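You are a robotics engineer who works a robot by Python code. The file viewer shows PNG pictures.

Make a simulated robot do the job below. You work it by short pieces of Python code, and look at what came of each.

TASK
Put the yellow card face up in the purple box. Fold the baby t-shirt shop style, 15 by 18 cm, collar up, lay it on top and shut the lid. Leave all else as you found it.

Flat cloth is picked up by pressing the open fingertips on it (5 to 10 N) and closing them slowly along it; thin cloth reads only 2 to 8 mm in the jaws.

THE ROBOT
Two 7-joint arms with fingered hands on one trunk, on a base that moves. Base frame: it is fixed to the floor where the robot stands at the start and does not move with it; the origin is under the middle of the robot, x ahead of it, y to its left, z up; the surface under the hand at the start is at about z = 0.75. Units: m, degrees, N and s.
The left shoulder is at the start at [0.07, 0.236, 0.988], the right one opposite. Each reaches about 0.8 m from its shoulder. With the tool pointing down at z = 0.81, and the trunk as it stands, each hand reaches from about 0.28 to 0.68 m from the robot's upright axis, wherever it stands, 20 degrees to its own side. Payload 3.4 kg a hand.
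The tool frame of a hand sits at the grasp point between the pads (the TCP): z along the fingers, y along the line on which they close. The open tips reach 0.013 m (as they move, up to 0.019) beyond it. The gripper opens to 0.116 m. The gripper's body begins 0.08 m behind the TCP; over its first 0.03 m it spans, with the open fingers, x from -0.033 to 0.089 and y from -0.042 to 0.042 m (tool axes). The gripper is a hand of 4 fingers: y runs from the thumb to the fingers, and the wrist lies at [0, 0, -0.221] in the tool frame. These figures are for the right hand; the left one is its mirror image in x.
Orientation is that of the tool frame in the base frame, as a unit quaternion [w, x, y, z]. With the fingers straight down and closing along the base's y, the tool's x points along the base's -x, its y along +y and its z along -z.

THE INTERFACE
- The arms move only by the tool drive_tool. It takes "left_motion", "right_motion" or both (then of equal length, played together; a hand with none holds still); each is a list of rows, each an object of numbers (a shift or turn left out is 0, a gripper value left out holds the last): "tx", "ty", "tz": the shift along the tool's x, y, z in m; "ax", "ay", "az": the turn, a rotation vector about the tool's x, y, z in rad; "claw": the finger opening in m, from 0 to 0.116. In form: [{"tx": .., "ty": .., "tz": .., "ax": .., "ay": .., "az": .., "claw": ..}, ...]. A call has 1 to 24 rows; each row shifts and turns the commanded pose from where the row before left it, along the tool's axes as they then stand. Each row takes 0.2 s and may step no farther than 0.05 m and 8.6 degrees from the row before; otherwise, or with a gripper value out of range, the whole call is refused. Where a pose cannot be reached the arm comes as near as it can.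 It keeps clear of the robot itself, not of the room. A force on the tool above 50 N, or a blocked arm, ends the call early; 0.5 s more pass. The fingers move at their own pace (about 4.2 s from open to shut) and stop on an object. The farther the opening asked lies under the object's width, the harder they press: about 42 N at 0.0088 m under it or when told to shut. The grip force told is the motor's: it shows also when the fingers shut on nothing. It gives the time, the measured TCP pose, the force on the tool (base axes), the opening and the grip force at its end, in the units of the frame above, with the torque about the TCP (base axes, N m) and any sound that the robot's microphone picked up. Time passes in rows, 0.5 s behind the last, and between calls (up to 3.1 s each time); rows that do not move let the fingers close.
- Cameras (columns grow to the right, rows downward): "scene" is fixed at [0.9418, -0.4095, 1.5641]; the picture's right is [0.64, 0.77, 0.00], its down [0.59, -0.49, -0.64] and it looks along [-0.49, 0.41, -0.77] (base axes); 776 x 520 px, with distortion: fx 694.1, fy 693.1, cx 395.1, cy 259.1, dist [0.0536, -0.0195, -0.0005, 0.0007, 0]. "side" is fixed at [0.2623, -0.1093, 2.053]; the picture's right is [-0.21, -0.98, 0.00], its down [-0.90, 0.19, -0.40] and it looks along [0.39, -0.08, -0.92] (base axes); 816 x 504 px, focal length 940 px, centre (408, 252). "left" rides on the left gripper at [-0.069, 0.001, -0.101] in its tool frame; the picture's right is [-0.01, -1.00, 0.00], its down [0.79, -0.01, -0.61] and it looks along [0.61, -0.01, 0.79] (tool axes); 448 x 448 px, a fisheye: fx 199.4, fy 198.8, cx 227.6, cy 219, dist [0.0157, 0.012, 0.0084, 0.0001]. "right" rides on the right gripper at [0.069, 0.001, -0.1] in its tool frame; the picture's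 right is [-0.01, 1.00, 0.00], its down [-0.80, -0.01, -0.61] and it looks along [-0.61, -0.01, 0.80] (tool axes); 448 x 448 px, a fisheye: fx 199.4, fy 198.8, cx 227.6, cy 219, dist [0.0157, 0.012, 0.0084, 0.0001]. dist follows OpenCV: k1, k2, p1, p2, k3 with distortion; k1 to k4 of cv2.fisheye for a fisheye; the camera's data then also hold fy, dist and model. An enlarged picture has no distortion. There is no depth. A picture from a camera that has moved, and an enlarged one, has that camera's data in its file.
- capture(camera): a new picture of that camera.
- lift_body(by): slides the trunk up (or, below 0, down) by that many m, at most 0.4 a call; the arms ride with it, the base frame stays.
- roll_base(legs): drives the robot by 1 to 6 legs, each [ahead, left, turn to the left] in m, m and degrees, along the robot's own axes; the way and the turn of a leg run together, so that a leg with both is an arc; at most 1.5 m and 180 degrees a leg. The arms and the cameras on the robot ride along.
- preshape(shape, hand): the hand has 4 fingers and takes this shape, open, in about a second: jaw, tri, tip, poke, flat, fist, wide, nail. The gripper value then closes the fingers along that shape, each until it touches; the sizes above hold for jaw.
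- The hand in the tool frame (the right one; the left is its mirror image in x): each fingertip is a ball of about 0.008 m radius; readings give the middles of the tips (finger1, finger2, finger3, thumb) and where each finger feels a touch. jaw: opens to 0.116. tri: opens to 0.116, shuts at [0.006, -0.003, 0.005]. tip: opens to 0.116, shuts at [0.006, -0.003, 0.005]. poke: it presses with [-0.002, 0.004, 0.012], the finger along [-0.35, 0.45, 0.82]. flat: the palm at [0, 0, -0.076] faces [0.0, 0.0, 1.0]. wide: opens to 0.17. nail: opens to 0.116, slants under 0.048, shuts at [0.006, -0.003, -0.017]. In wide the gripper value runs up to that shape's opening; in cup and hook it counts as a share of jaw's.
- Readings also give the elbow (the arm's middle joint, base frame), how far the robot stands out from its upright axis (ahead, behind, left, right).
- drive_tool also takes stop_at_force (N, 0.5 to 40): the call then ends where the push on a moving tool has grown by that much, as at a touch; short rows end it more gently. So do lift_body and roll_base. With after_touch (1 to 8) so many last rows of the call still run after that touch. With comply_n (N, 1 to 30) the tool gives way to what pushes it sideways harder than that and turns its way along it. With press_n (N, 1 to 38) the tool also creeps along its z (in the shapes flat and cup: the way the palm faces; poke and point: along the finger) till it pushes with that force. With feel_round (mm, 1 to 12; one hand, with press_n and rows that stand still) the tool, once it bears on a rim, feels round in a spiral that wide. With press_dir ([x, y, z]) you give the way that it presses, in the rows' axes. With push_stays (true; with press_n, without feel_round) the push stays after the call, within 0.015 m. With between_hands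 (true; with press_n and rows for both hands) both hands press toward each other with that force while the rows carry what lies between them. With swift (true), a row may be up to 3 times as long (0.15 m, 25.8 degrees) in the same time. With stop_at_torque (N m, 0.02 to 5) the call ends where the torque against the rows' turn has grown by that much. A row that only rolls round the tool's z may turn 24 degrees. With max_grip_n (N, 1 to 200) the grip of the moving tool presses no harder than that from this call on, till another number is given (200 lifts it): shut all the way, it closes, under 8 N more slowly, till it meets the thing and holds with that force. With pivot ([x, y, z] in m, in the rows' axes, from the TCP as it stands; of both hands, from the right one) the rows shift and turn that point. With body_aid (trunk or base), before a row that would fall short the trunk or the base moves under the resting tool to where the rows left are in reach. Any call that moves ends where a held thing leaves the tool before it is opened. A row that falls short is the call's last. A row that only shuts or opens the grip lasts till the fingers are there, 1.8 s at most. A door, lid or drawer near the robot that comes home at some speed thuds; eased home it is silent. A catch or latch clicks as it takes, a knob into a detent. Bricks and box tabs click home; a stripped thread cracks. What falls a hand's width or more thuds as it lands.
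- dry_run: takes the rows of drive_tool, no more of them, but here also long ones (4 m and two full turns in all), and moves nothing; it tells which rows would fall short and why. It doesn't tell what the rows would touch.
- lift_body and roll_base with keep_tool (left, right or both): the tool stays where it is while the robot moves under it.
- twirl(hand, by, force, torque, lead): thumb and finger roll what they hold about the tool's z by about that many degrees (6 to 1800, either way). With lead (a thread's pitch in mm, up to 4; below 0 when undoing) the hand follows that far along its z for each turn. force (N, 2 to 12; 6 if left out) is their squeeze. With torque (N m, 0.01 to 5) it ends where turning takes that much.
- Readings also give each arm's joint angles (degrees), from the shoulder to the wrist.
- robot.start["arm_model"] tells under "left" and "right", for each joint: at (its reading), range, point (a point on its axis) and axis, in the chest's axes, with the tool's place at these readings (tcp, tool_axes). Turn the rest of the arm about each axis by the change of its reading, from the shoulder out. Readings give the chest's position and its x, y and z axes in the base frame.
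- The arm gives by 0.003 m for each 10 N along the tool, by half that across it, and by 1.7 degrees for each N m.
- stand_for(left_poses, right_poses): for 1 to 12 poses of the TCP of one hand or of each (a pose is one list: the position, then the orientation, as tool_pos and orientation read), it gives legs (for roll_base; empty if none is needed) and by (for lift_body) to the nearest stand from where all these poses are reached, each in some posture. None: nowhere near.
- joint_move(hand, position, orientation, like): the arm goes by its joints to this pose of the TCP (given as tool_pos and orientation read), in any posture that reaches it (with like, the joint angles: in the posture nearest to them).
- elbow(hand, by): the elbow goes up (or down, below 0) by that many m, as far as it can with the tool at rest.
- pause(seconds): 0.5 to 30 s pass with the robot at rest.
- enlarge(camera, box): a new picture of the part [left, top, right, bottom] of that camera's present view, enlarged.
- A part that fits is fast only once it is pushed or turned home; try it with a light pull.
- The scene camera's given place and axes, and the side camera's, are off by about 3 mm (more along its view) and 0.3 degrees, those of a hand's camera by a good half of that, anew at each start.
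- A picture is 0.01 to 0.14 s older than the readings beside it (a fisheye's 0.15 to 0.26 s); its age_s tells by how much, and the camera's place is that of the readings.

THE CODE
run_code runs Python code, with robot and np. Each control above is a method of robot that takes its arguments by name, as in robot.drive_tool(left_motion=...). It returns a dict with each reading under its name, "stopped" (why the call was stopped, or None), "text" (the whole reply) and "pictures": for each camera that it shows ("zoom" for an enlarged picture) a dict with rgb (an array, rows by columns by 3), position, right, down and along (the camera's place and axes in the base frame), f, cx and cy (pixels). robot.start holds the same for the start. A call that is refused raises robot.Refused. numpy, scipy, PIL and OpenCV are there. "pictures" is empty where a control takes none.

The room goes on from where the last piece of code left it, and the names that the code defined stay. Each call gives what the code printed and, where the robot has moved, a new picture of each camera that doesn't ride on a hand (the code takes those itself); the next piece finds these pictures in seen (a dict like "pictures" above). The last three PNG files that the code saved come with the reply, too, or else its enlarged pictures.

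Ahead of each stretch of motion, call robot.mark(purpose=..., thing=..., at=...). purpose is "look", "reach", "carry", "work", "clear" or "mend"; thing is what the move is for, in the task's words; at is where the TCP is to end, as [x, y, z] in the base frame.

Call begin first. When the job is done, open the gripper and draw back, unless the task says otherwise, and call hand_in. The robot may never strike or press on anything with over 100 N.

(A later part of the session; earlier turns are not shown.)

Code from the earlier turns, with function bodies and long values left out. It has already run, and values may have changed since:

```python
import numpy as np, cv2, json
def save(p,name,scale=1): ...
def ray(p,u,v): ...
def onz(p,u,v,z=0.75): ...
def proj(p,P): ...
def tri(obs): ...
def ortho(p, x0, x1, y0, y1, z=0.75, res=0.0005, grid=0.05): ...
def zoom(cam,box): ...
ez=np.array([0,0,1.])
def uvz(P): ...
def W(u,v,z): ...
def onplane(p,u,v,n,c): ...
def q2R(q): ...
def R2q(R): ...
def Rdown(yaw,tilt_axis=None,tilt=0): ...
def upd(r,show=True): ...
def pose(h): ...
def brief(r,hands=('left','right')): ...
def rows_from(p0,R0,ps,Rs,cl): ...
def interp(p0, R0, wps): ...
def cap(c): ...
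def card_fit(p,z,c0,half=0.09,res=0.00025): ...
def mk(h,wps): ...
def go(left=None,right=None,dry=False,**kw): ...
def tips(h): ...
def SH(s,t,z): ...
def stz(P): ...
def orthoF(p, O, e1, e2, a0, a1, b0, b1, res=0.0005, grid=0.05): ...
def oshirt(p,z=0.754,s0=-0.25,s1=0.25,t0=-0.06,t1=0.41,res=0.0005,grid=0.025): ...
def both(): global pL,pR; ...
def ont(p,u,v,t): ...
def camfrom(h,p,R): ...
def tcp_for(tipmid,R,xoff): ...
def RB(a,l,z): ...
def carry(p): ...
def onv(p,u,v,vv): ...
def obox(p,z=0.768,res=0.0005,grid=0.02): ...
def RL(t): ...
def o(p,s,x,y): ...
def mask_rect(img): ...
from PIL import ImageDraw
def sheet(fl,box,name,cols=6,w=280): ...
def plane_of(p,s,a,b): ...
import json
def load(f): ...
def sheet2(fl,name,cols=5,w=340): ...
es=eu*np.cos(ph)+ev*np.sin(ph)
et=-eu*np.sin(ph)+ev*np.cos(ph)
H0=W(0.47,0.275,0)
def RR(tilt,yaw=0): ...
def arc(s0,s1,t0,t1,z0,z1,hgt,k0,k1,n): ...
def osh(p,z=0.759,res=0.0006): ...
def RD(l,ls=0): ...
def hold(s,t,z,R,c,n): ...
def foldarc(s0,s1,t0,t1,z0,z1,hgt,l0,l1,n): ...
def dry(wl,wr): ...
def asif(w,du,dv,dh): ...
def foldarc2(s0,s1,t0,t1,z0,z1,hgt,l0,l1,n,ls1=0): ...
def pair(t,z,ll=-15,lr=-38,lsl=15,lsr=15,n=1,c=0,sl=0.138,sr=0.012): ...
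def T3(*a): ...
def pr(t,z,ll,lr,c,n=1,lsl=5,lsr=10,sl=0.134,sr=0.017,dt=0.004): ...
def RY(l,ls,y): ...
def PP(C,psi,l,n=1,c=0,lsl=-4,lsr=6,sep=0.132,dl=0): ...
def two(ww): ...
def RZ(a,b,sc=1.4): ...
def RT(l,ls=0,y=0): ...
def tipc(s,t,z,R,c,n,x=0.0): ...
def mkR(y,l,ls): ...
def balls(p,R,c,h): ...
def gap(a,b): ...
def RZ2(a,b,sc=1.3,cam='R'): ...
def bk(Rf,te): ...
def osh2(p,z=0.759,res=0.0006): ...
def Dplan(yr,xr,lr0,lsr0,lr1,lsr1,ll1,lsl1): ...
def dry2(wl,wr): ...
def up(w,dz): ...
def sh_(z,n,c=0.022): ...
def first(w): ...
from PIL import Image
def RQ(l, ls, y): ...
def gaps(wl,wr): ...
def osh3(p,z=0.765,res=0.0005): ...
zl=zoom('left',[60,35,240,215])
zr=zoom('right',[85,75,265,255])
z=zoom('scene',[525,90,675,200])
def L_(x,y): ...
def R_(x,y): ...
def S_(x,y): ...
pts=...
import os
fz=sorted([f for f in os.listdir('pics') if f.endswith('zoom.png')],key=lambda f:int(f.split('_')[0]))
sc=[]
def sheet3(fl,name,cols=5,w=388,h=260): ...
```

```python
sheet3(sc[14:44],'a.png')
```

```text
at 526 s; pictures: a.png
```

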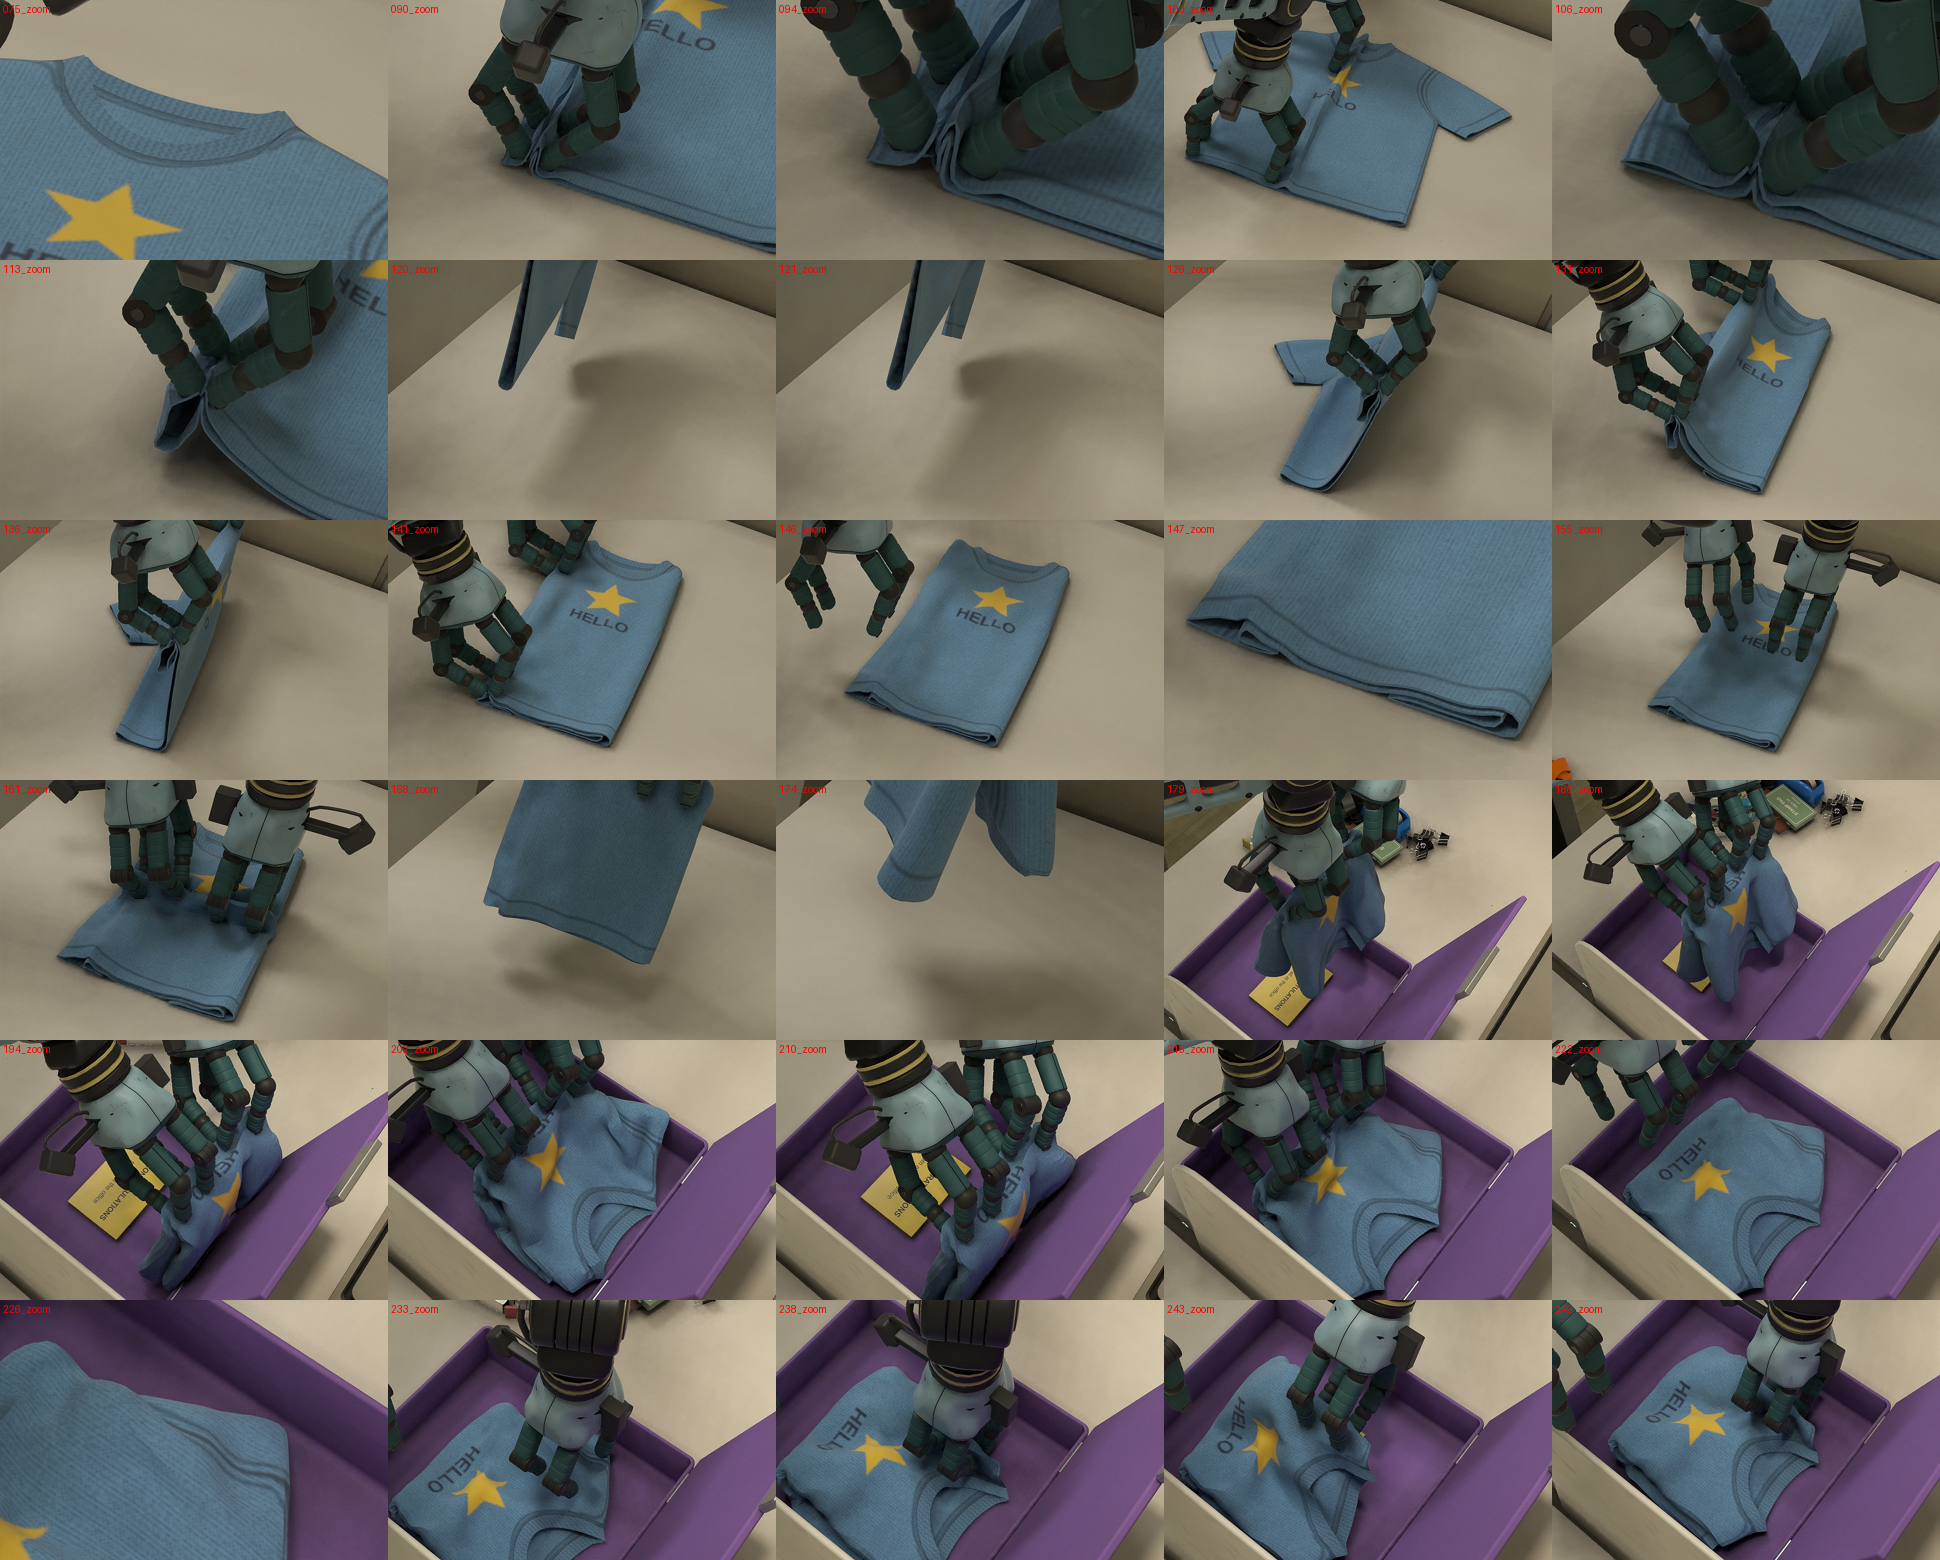

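```python
ims=[]
for n,zz in ((554,0.759),(587,0.765),(844,0.759),(903,0.765)):
    p=load('%d_zoom.png'%n); ims.append(orthoF(p,H0+ez*zz,es,et,-0.05,0.225,-0.06,0.38,0.0006,0.025))
save(np.vstack([np.hstack(ims[:2]),np.hstack(ims[2:])]),'o.png',1.15)
ims=[]
for n,zz in ((483,0.757),(761,0.757)):
    p=load('%d_zoom.png'%n); ims.append(orthoF(p,H0+ez*zz,es,et,-0.08,0.32,-0.06,0.38,0.0006,0.025))
save(np.hstack(ims),'o1.png',1.15)
```

```text
at 526 s; pictures: o.png, o1.png
```

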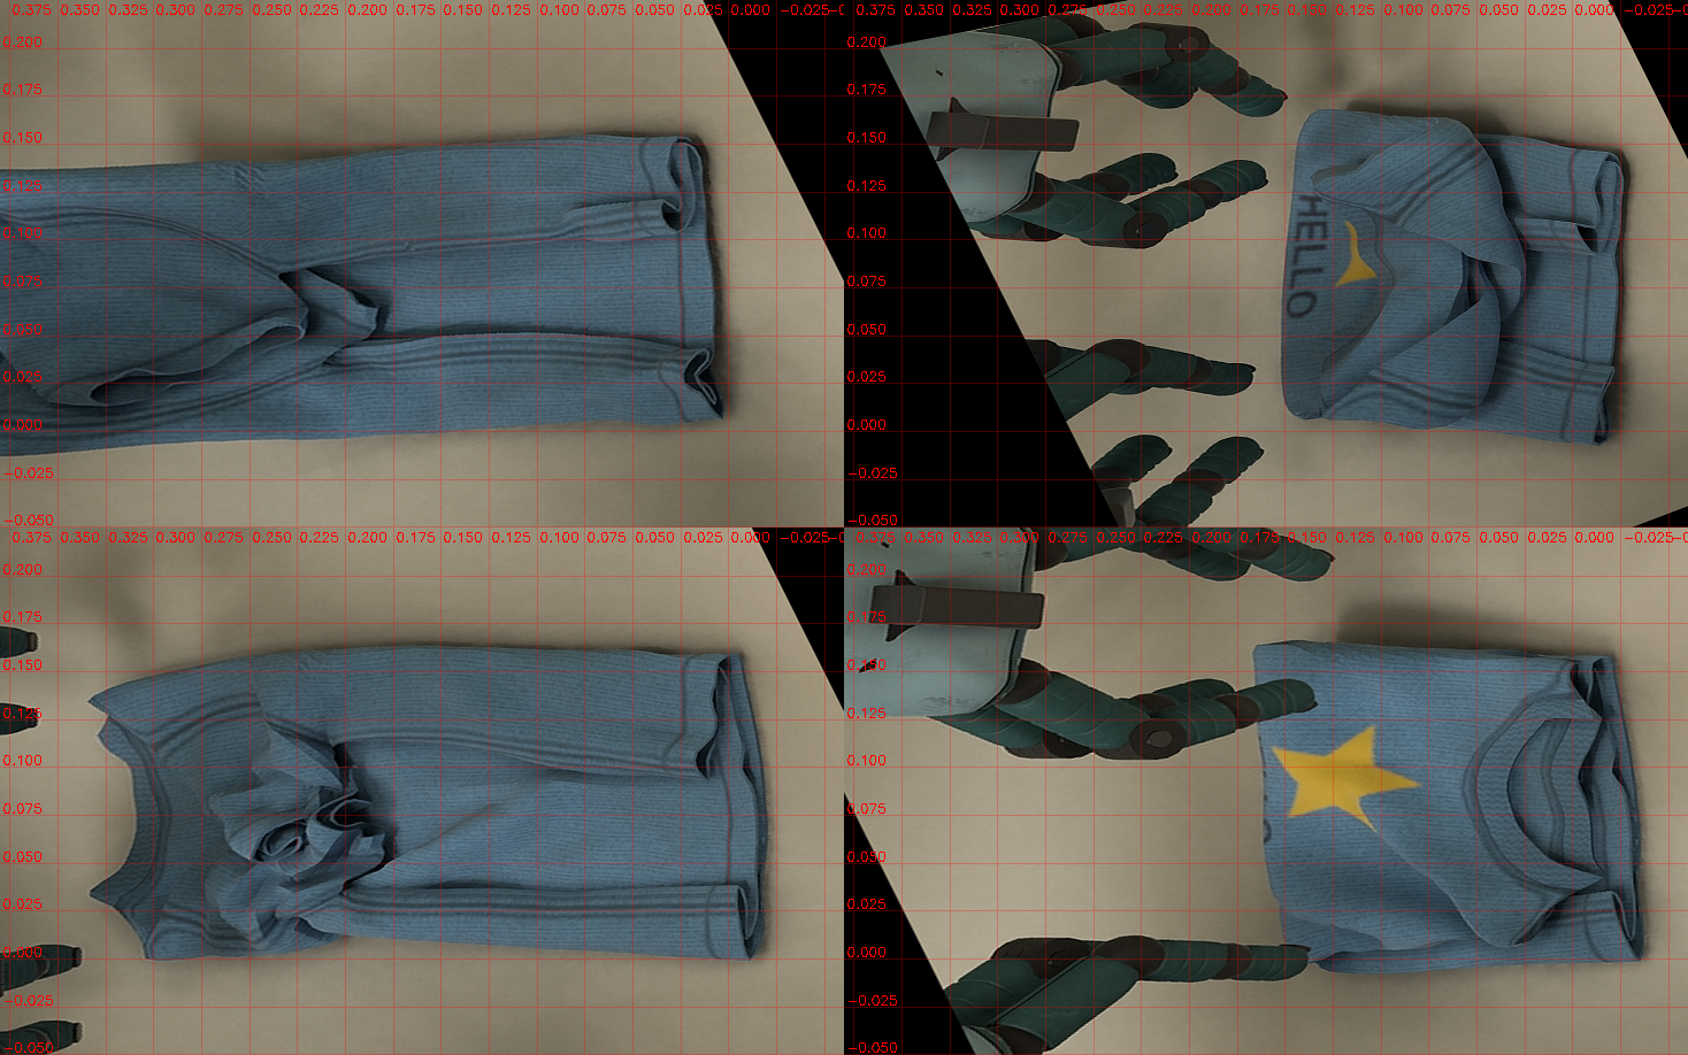

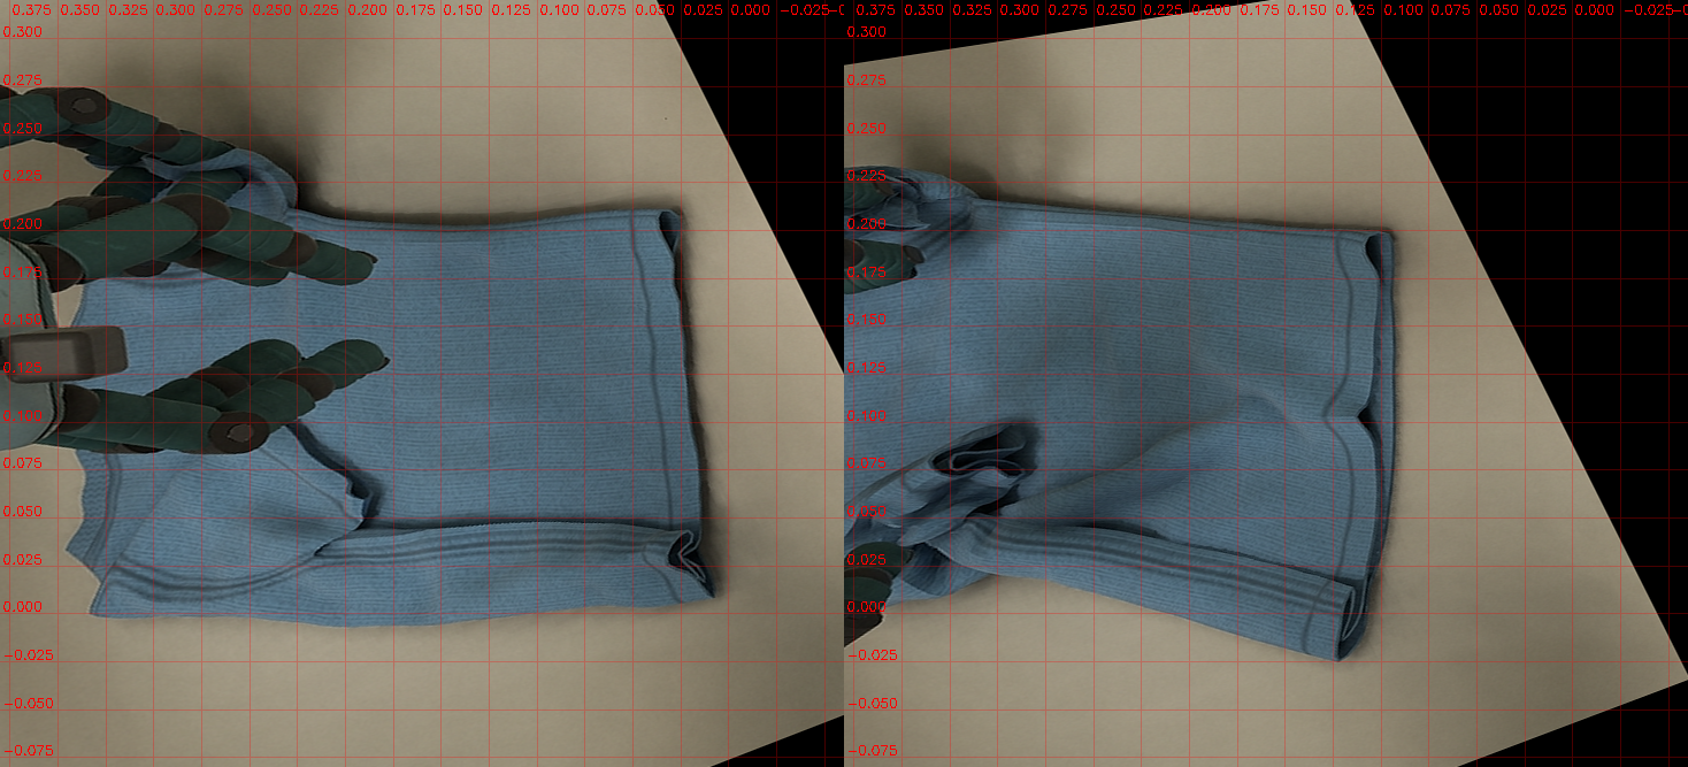

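```python
def low(s,t,z,R,c,n,x):
    # waypoint given by the centre of the lower (-y) tip of row x
    return (SH(s,t,z)-R@np.array([x,-(0.008+c/2),0.005]),R,c,n)
Rr=RT(-42,0,0); Rl=RT(-38,6)
wr=[tipc(-0.012,0.005,0.85,RT(-20,5,45),0.035,6,0),low(0.020,-0.035,0.795,Rr,0.03,6,-0.019),low(0.020,-0.014,0.772,Rr,0.03,2,-0.019)]
wl=[tipc(0.178,0.005,0.85,RT(-18,0,45),0.035,6,0),low(0.148,-0.04,0.805,Rl,0.03,6,0.019),low(0.145,-0.035,0.79,Rl,0.03,2,0.019)]
print(gaps(wl,wr)); print(dry2(wl,wr))
for du,dv,dh in [(0.03,-0.04,0),(0.04,0,0),(0.02,-0.06,0),(0.0,0,-8)]:
    print(du,dv,dh,dry2(asif(wl,du,dv,dh),asif(wr,du,dv,dh)))
```

```text
[0.064, 0.059, 0.058, 0.062, 0.069, 0.08, 0.087, 0.083, 0.067, 0.052, 0.04, 0.032, 0.031, 0.03]
14 14 left hand would fall short: row 12, 13, 14 (row 12: the arm is stretched; short by 0.005 m and 4.0 degrees; the last pose is in reach with the trunk moved by -0.2 m; with body_aid the robot looks for a place from which the rows are in reach)
14 14 0.03 -0.04 0 every row is in reach
14 14 0.04 0 0 every row is in reach
14 14 0.02 -0.06 0 every row is in reach
14 14 0.0 0 -8 every row is in reach
at 526 s; pictures: scene, side
```

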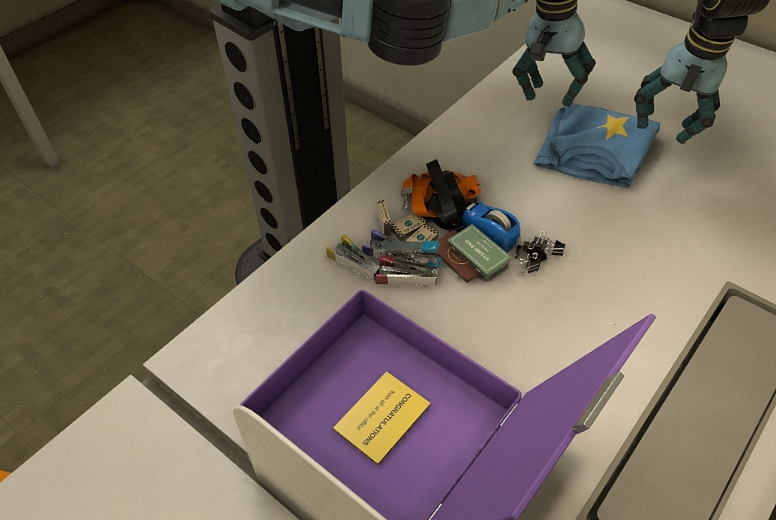

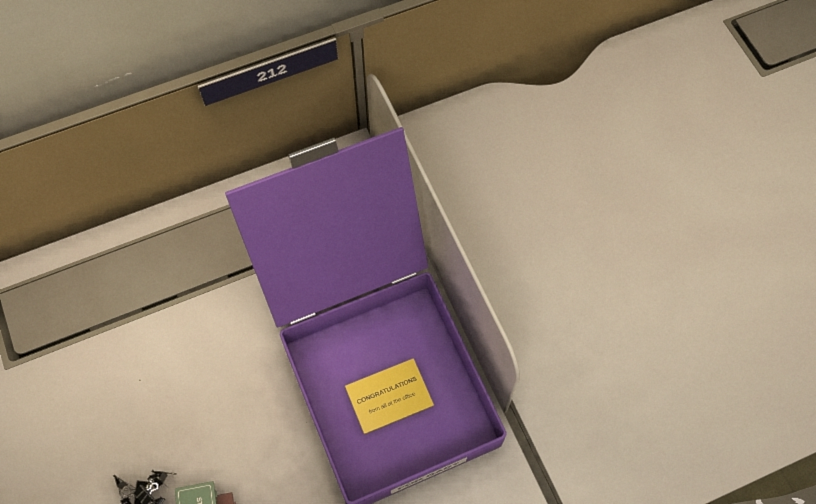

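```python
robot.mark(purpose='mend',thing='baby t-shirt: reopen the top half, the packet is 2.5 cm too wide and 2 cm short',at=list(map(float,wr[-1][0])))
r=brief(robot.roll_base(legs=[[0,0,-8]]))
CMD={}
wr=[tipc(-0.005,-0.015,0.85,RT(-20,5,42),0.035,6,0),low(0.020,-0.035,0.795,Rr,0.03,6,-0.019),low(0.020,-0.016,0.773,Rr,0.03,2,-0.019)]
wl=[tipc(0.185,-0.025,0.85,RT(-18,0,42),0.035,6,0),low(0.148,-0.04,0.805,Rl,0.03,6,0.019),low(0.145,-0.035,0.79,Rl,0.03,2,0.019)]
g=gaps(wl,wr); d=dry2(wl,wr); print(g,d)
if min(g)>0.015 and 'every row' in d:
    r=go(left=wl,right=wr)
z=zoom('scene',[500,50,720,220]); save(z['rgb'],'z.png',1.0)
```

```text
t 527.4 stopped None | clock: 527.4
  left p [0.5845, 0.3879, 0.8647] uvz [0.6501 0.2636 0.8647] F [-0.8, 0.4, 0.0] w 0.045 g 0.0 q [80.5, 31.9, -84.1, 67.4, -93.9, 91.0, 50.1] elb [0.4369 0.4622 1.104 ]
  right p [0.4075, 0.3398, 0.8653] uvz [0.4671 0.2517 0.8653] F [1.0, 1.0, -0.1] w 0.0454 g 0.1 q [86.2, -10.7, -96.5, 80.7, -100.6, 81.9, 78.1] elb [ 0.3572 -0.0451  1.121 ]
14 14 [0.064, 0.059, 0.058, 0.062, 0.07, 0.08, 0.087, 0.083, 0.067, 0.052, 0.04, 0.032, 0.031, 0.03] every row is in reach
t 530.6 stopped None | clock: 530.6
  left p [0.5631, 0.4083, 0.8106] uvz [0.6332 0.2878 0.8106] F [0.8, 0.4, 0.2] w 0.0292 g 0.0 q [79.9, 9.6, -105.6, 50.0, -107.6, 103.1, -22.7] elb [0.4413 0.3582 1.086 ]
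  right p [0.4078, 0.3603, 0.7921] uvz [0.4714 0.2718 0.7921] F [0.3, 2.1, 2.4] w 0.0299 g 0.1 q [58.6, 5.2, -83.4, 74.2, -87.4, 56.9, 124.0] elb [ 0.3177 -0.1136  1.001 ]
   left joints allow a turn about the tool's z of: [150.0, -200.0]
   right joints allow a turn about the tool's z of: [50.0, -290.0]
at 531 s; pictures: scene, side, z.png
```

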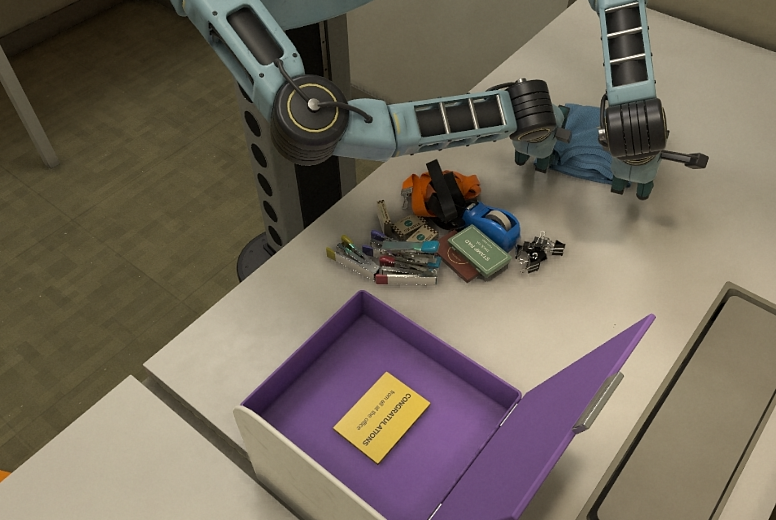

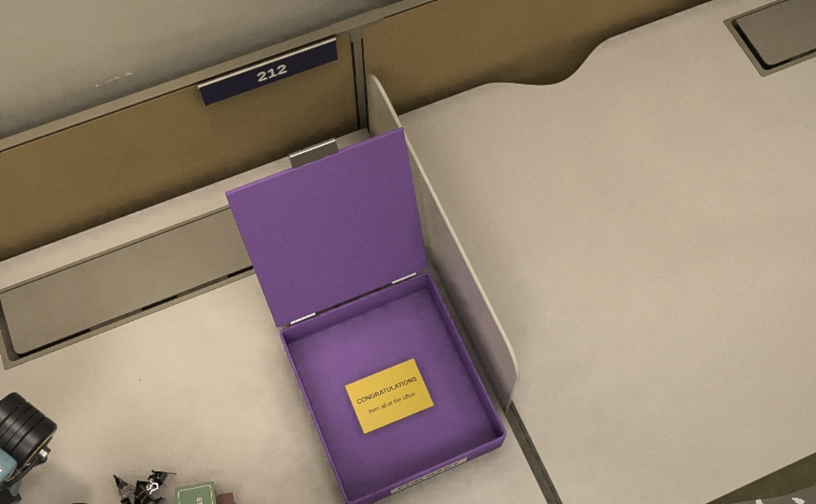

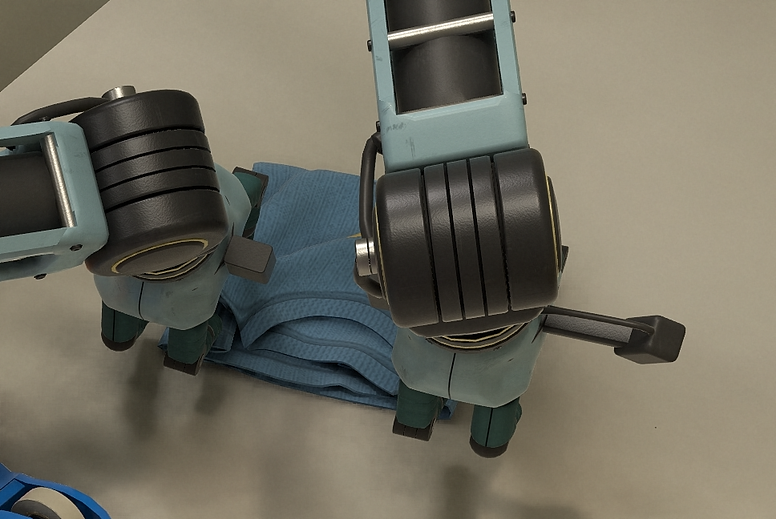

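```python
def zz2(bl=[110,120,310,330],br=[130,120,330,330]):
    global zl,zr
    zl=zoom('left',bl); zr=zoom('right',br)
    save(np.hstack([zl['rgb'],zr['rgb']]),'zz.png',1.8)
zz2()
def ptips():
    for h in ('left','right'): print(h,[stz(W(*t)) for t in tips(h)])
ptips()
```

```text
left [array([ 0.1798, -0.0005,  0.824 ]), array([0.1421, 0.    , 0.8189]), array([ 0.145 , -0.0361,  0.7902]), array([ 0.1825, -0.0365,  0.794 ])]
right [array([-0.0182,  0.0168,  0.8041]), array([0.0201, 0.0174, 0.8041]), array([ 0.0197, -0.0184,  0.7732]), array([-0.0172, -0.0172,  0.7732])]
at 531 s; pictures: zz.png
```

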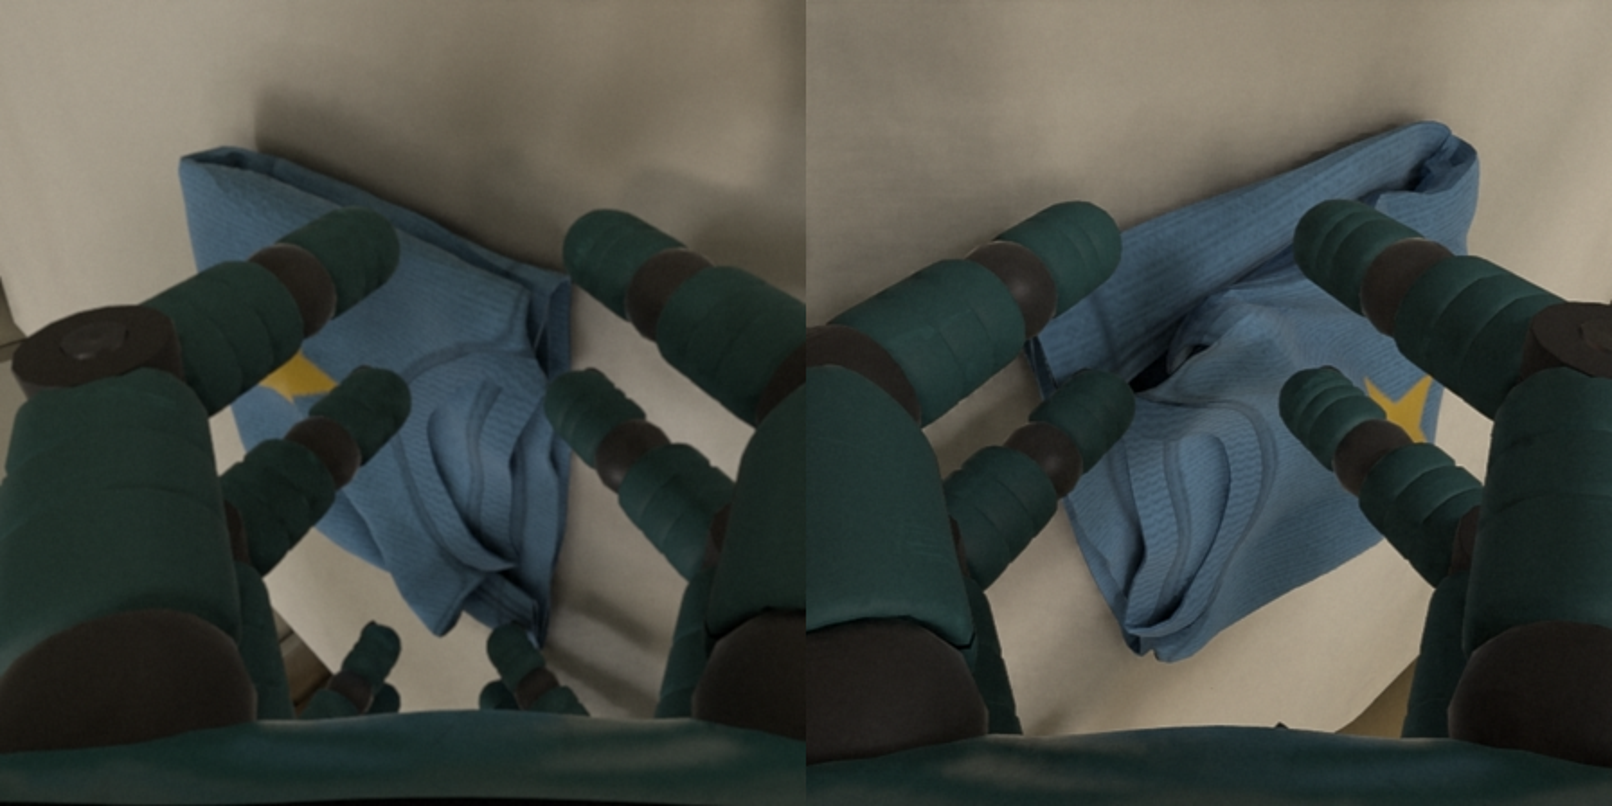

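```python
for k,v in {'sh corner':[L_(442,635),R_(1200,332)],'collar near':[L_(515,568),R_(1108,437)],'collar far':[L_(548,383),R_(1132,632)],'sh far':[L_(528,292),R_(1160,660)],'hem far':[L_(570,281),R_(1128,648)]}.items():
    X,e=tri(v); print(k,stz(X),e)
```

```text
sh corner [0.0086 0.0069 0.7817] [0.0001, 0.0001]
collar near [ 0.0431 -0.0091  0.7625] [0.0008, 0.0008]
collar far [ 0.1275 -0.0121  0.7657] [0.0012, 0.0012]
sh far [ 0.1537 -0.0031  0.7677] [0.0011, 0.0011]
hem far [ 0.1551 -0.0087  0.7555] [0.0011, 0.0011]
at 531 s; pictures: none, as the robot has not moved
```

```python
wr=[low(0.016,-0.006,0.769,Rr,0.03,1,-0.019),low(0.016,0.014,0.769,Rr,0.03,3,-0.019),
    tipc(0.016,0.028,0.781,Rr,0.014,2,-0.019),tipc(0.016,0.026,0.781,Rr,0.0,2,-0.019),tipc(0.016,0.026,0.781,Rr,0.0,3,-0.019)]
robot.mark(purpose='mend',thing='baby t-shirt: pinch the near shoulder',at=list(map(float,wr[-1][0])))
r=go(right=wr,max_grip_n=18)
```

```text
t 533.7 stopped None | clock: 533.7
  right p [0.3941, 0.3821, 0.785] uvz [0.4624 0.2959 0.785 ] F [0.4, 2.3, 2.6] w 0.0 g 17.7 q [57.9, 1.5, -84.8, 72.2, -89.1, 55.1, 125.7] elb [ 0.3182 -0.0964  0.998 ]
   right joints allow a turn about the tool's z of: [40.0, -290.0]
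at 534 s; pictures: scene, side
```

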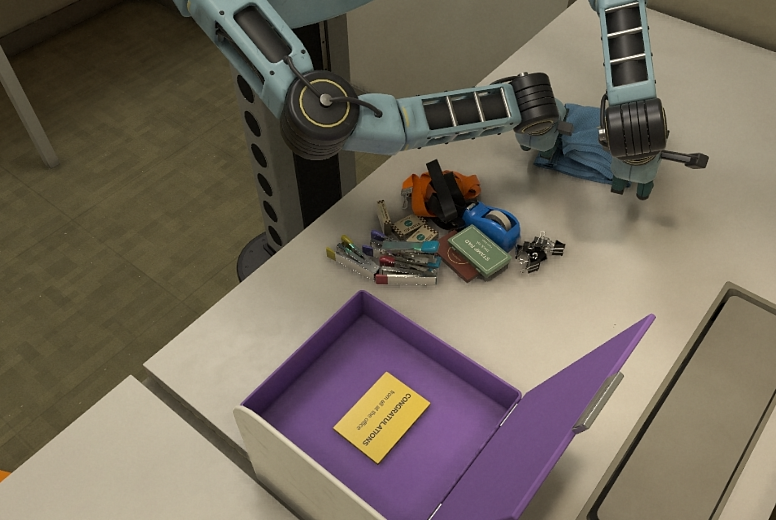

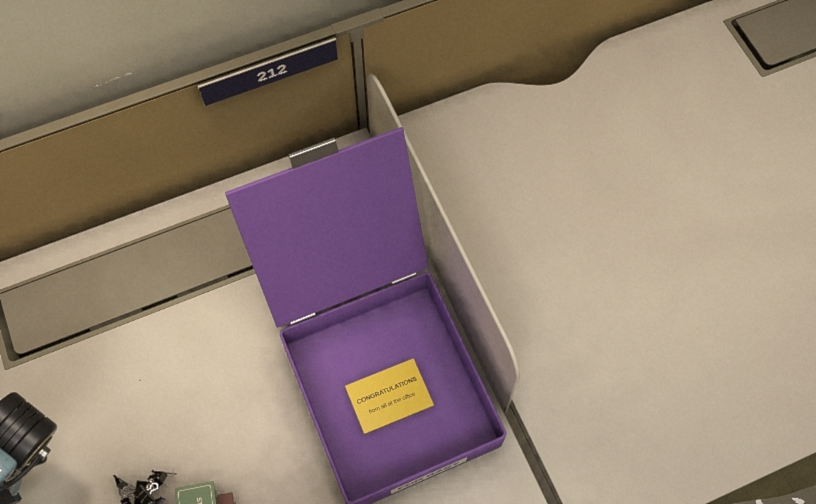

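```python
zz2(); ptips()
```

```text
left [array([ 0.1797, -0.0005,  0.824 ]), array([0.142 , 0.0001, 0.8189]), array([ 0.1449, -0.036 ,  0.7902]), array([ 0.1824, -0.0365,  0.794 ])]
right [array([-0.0224,  0.0305,  0.7844]), array([0.0156, 0.0321, 0.7858]), array([0.0164, 0.0201, 0.7746]), array([-0.0227,  0.0233,  0.7787])]
at 535 s; pictures: zz.png
```

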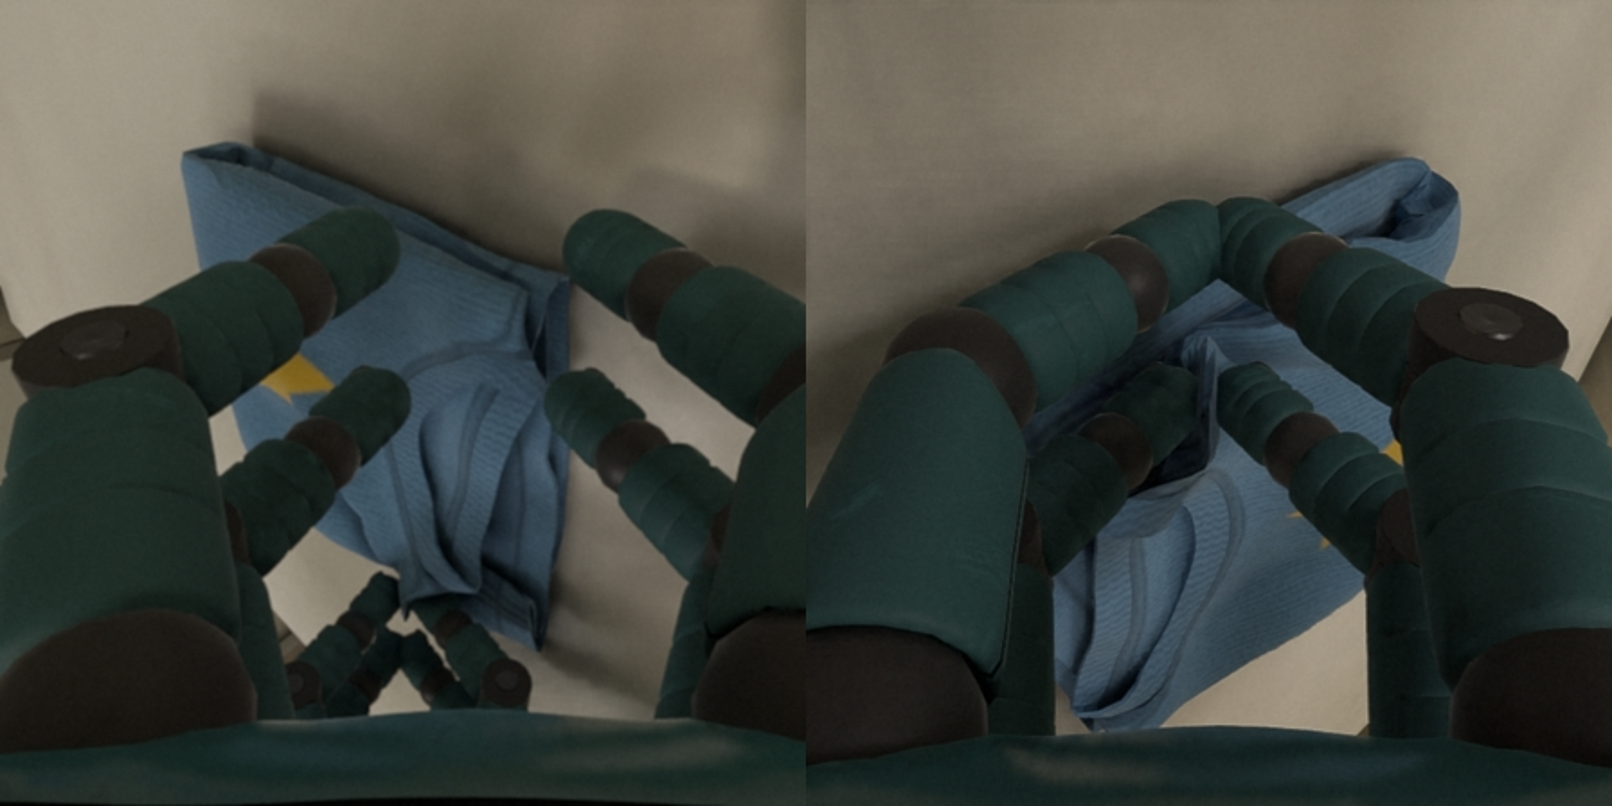

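```python
wr=[tipc(0.016,0.030,0.81,RT(-40,0,0),0.0,2,-0.019),tipc(0.016,0.040,0.84,RT(-36,3,0),0.0,2,-0.019)]
print(gap(pose('left')+(0.03,),wr[-1]))
robot.mark(purpose='mend',thing='baby t-shirt: lift the near shoulder',at=list(map(float,wr[-1][0])))
r=go(right=wr)
z=zoom('scene',[500,50,720,220]); save(z['rgb'],'z.png',1.0)
```

```text
0.071
t 535.8 stopped None | clock: 535.8
  right p [0.3885, 0.3947, 0.8425] uvz [0.4594 0.3093 0.8425] F [-0.8, 2.3, 2.0] w 0.0 g 18.0 q [66.6, -0.1, -85.7, 79.9, -93.8, 59.1, 139.6] elb [ 0.3374 -0.0921  1.035 ]
   right joints allow a turn about the tool's z of: [30.0, -310.0]
at 536 s; pictures: scene, side, z.png
```

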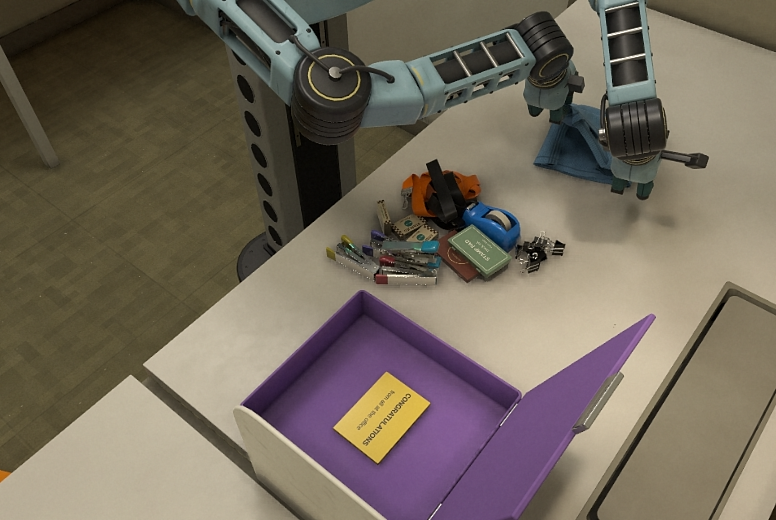

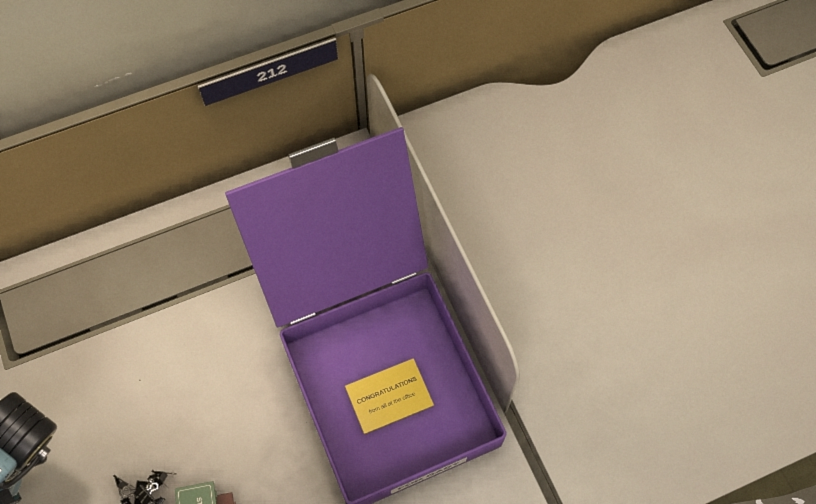

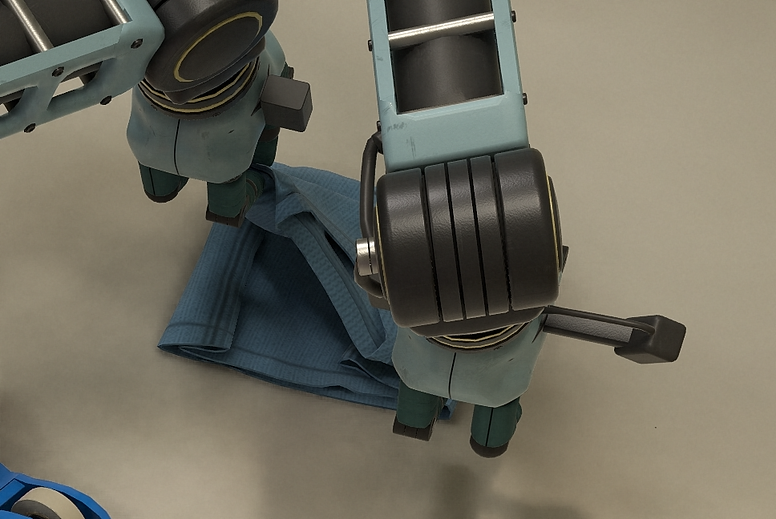

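```python
zz2(); ptips()
```

```text
left [array([ 0.1798, -0.0003,  0.8239]), array([0.142 , 0.0003, 0.8188]), array([ 0.145 , -0.0359,  0.7901]), array([ 0.1824, -0.0363,  0.7939])]
right [array([-0.0224,  0.0441,  0.8401]), array([0.0154, 0.046 , 0.8432]), array([0.0167, 0.0329, 0.8333]), array([-0.0225,  0.0364,  0.8352])]
at 537 s; pictures: zz.png
```

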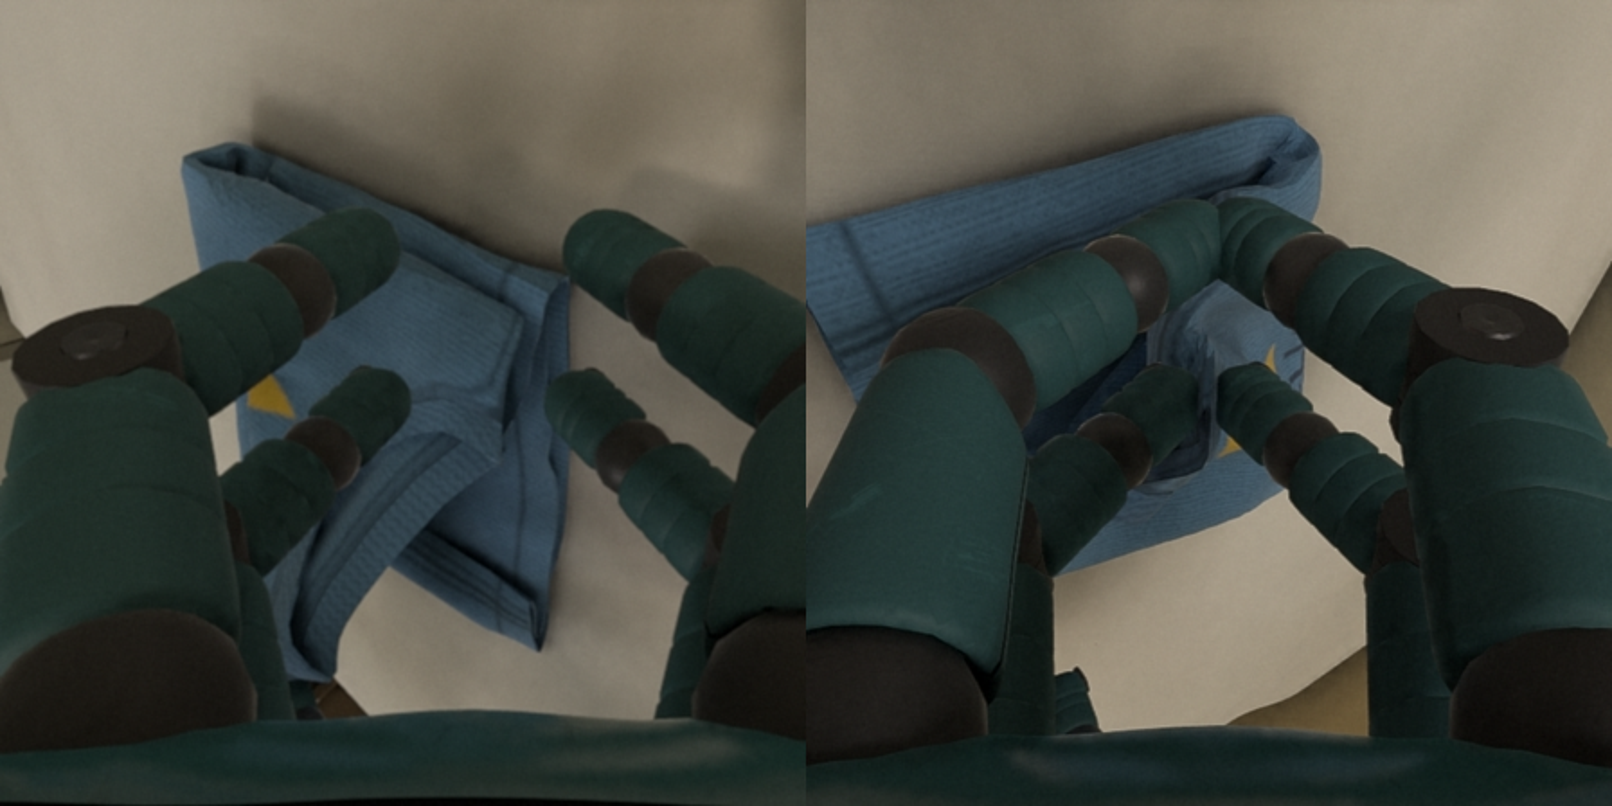

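```python
z=zoom('scene',[570,130,650,190]); save(z,'z.png',1.2)
for zz in (0.765,0.77,0.775,0.78): print(zz,stz(onz(*L_(522,318),zz)),stz(onz(*L_(500,462),zz)),stz(onz(*L_(500,400),zz)))
```

```text
0.765 [ 0.1442 -0.0017  0.765 ] [0.09   0.0001 0.765 ] [0.1138 0.0027 0.765 ]
0.77 [ 0.1472 -0.0048  0.77  ] [ 0.095 -0.003  0.77 ] [ 0.1179 -0.0005  0.77  ]
0.775 [ 0.1501 -0.0079  0.775 ] [ 0.1    -0.0062  0.775 ] [ 0.122  -0.0038  0.775 ]
0.78 [ 0.1531 -0.011   0.78  ] [ 0.1051 -0.0094  0.78  ] [ 0.1261 -0.0071  0.78  ]
at 539 s; pictures: z.png
```

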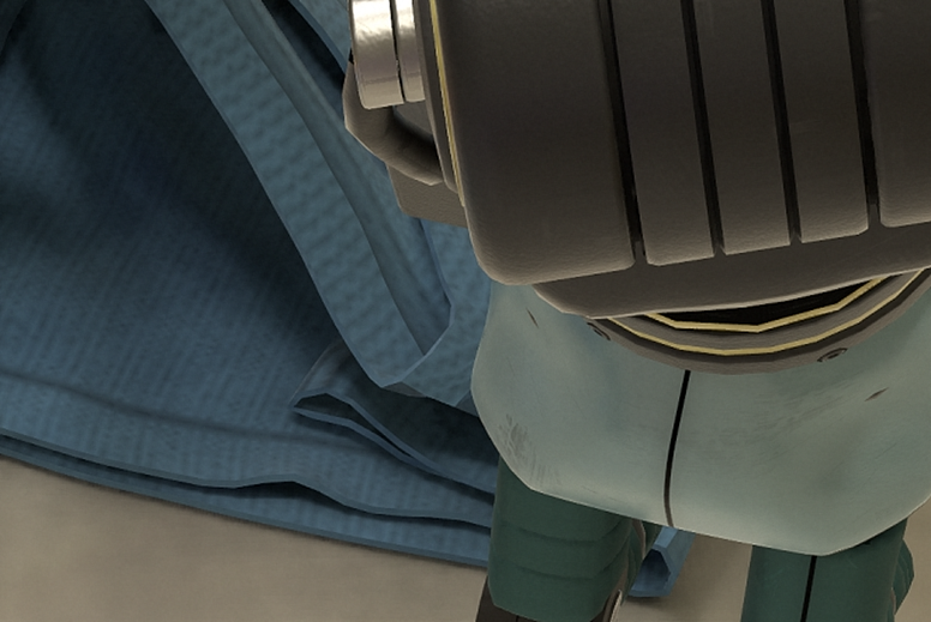

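```python
X,e=tri([L_(500,462),(z,381/1.2,388/1.2)]); print(stz(X),e)
X,e=tri([L_(500,425),(z,408/1.2,385/1.2)]); print(stz(X),e)
X,e=tri([L_(503,405),(z,455/1.2,405/1.2)]); print(stz(X),e)
X,e=tri([L_(543,405),(z,293/1.2,407/1.2)]); print('flap',stz(X),e)
```

```text
[ 0.1057 -0.01    0.78  ] [0.0006, 0.0006]
[ 0.1095 -0.0014  0.7723] [0.0015, 0.0015]
[ 0.1174 -0.002   0.7722] [0.0012, 0.0012]
flap [0.0959 0.0054 0.7465] [0.0088, 0.0088]
at 539 s; pictures: none, as the robot has not moved
```

```python
wr=[tipc(0.022,0.072,0.874,RT(-30,6,0),0.0,3,-0.019)]
print(gap(pose('left')+(0.03,),wr[-1]),dry(None,wr))
r=go(right=wr)
z=zoom('scene',[500,50,720,220]); save(z['rgb'],'z.png',1.0)
```

```text
0.097 every row is in reach
t 542.0 stopped None | clock: 542.0
  right p [0.3805, 0.4271, 0.8759] uvz [0.458  0.3427 0.8759] F [0.3, 1.0, 1.6] w 0.0 g 17.6 q [73.2, -8.4, -86.6, 77.4, -97.6, 63.0, 148.1] elb [ 0.3481 -0.0545  1.066 ]
   right joints allow a turn about the tool's z of: [20.0, -240.0]
at 542 s; pictures: scene, side, z.png
```

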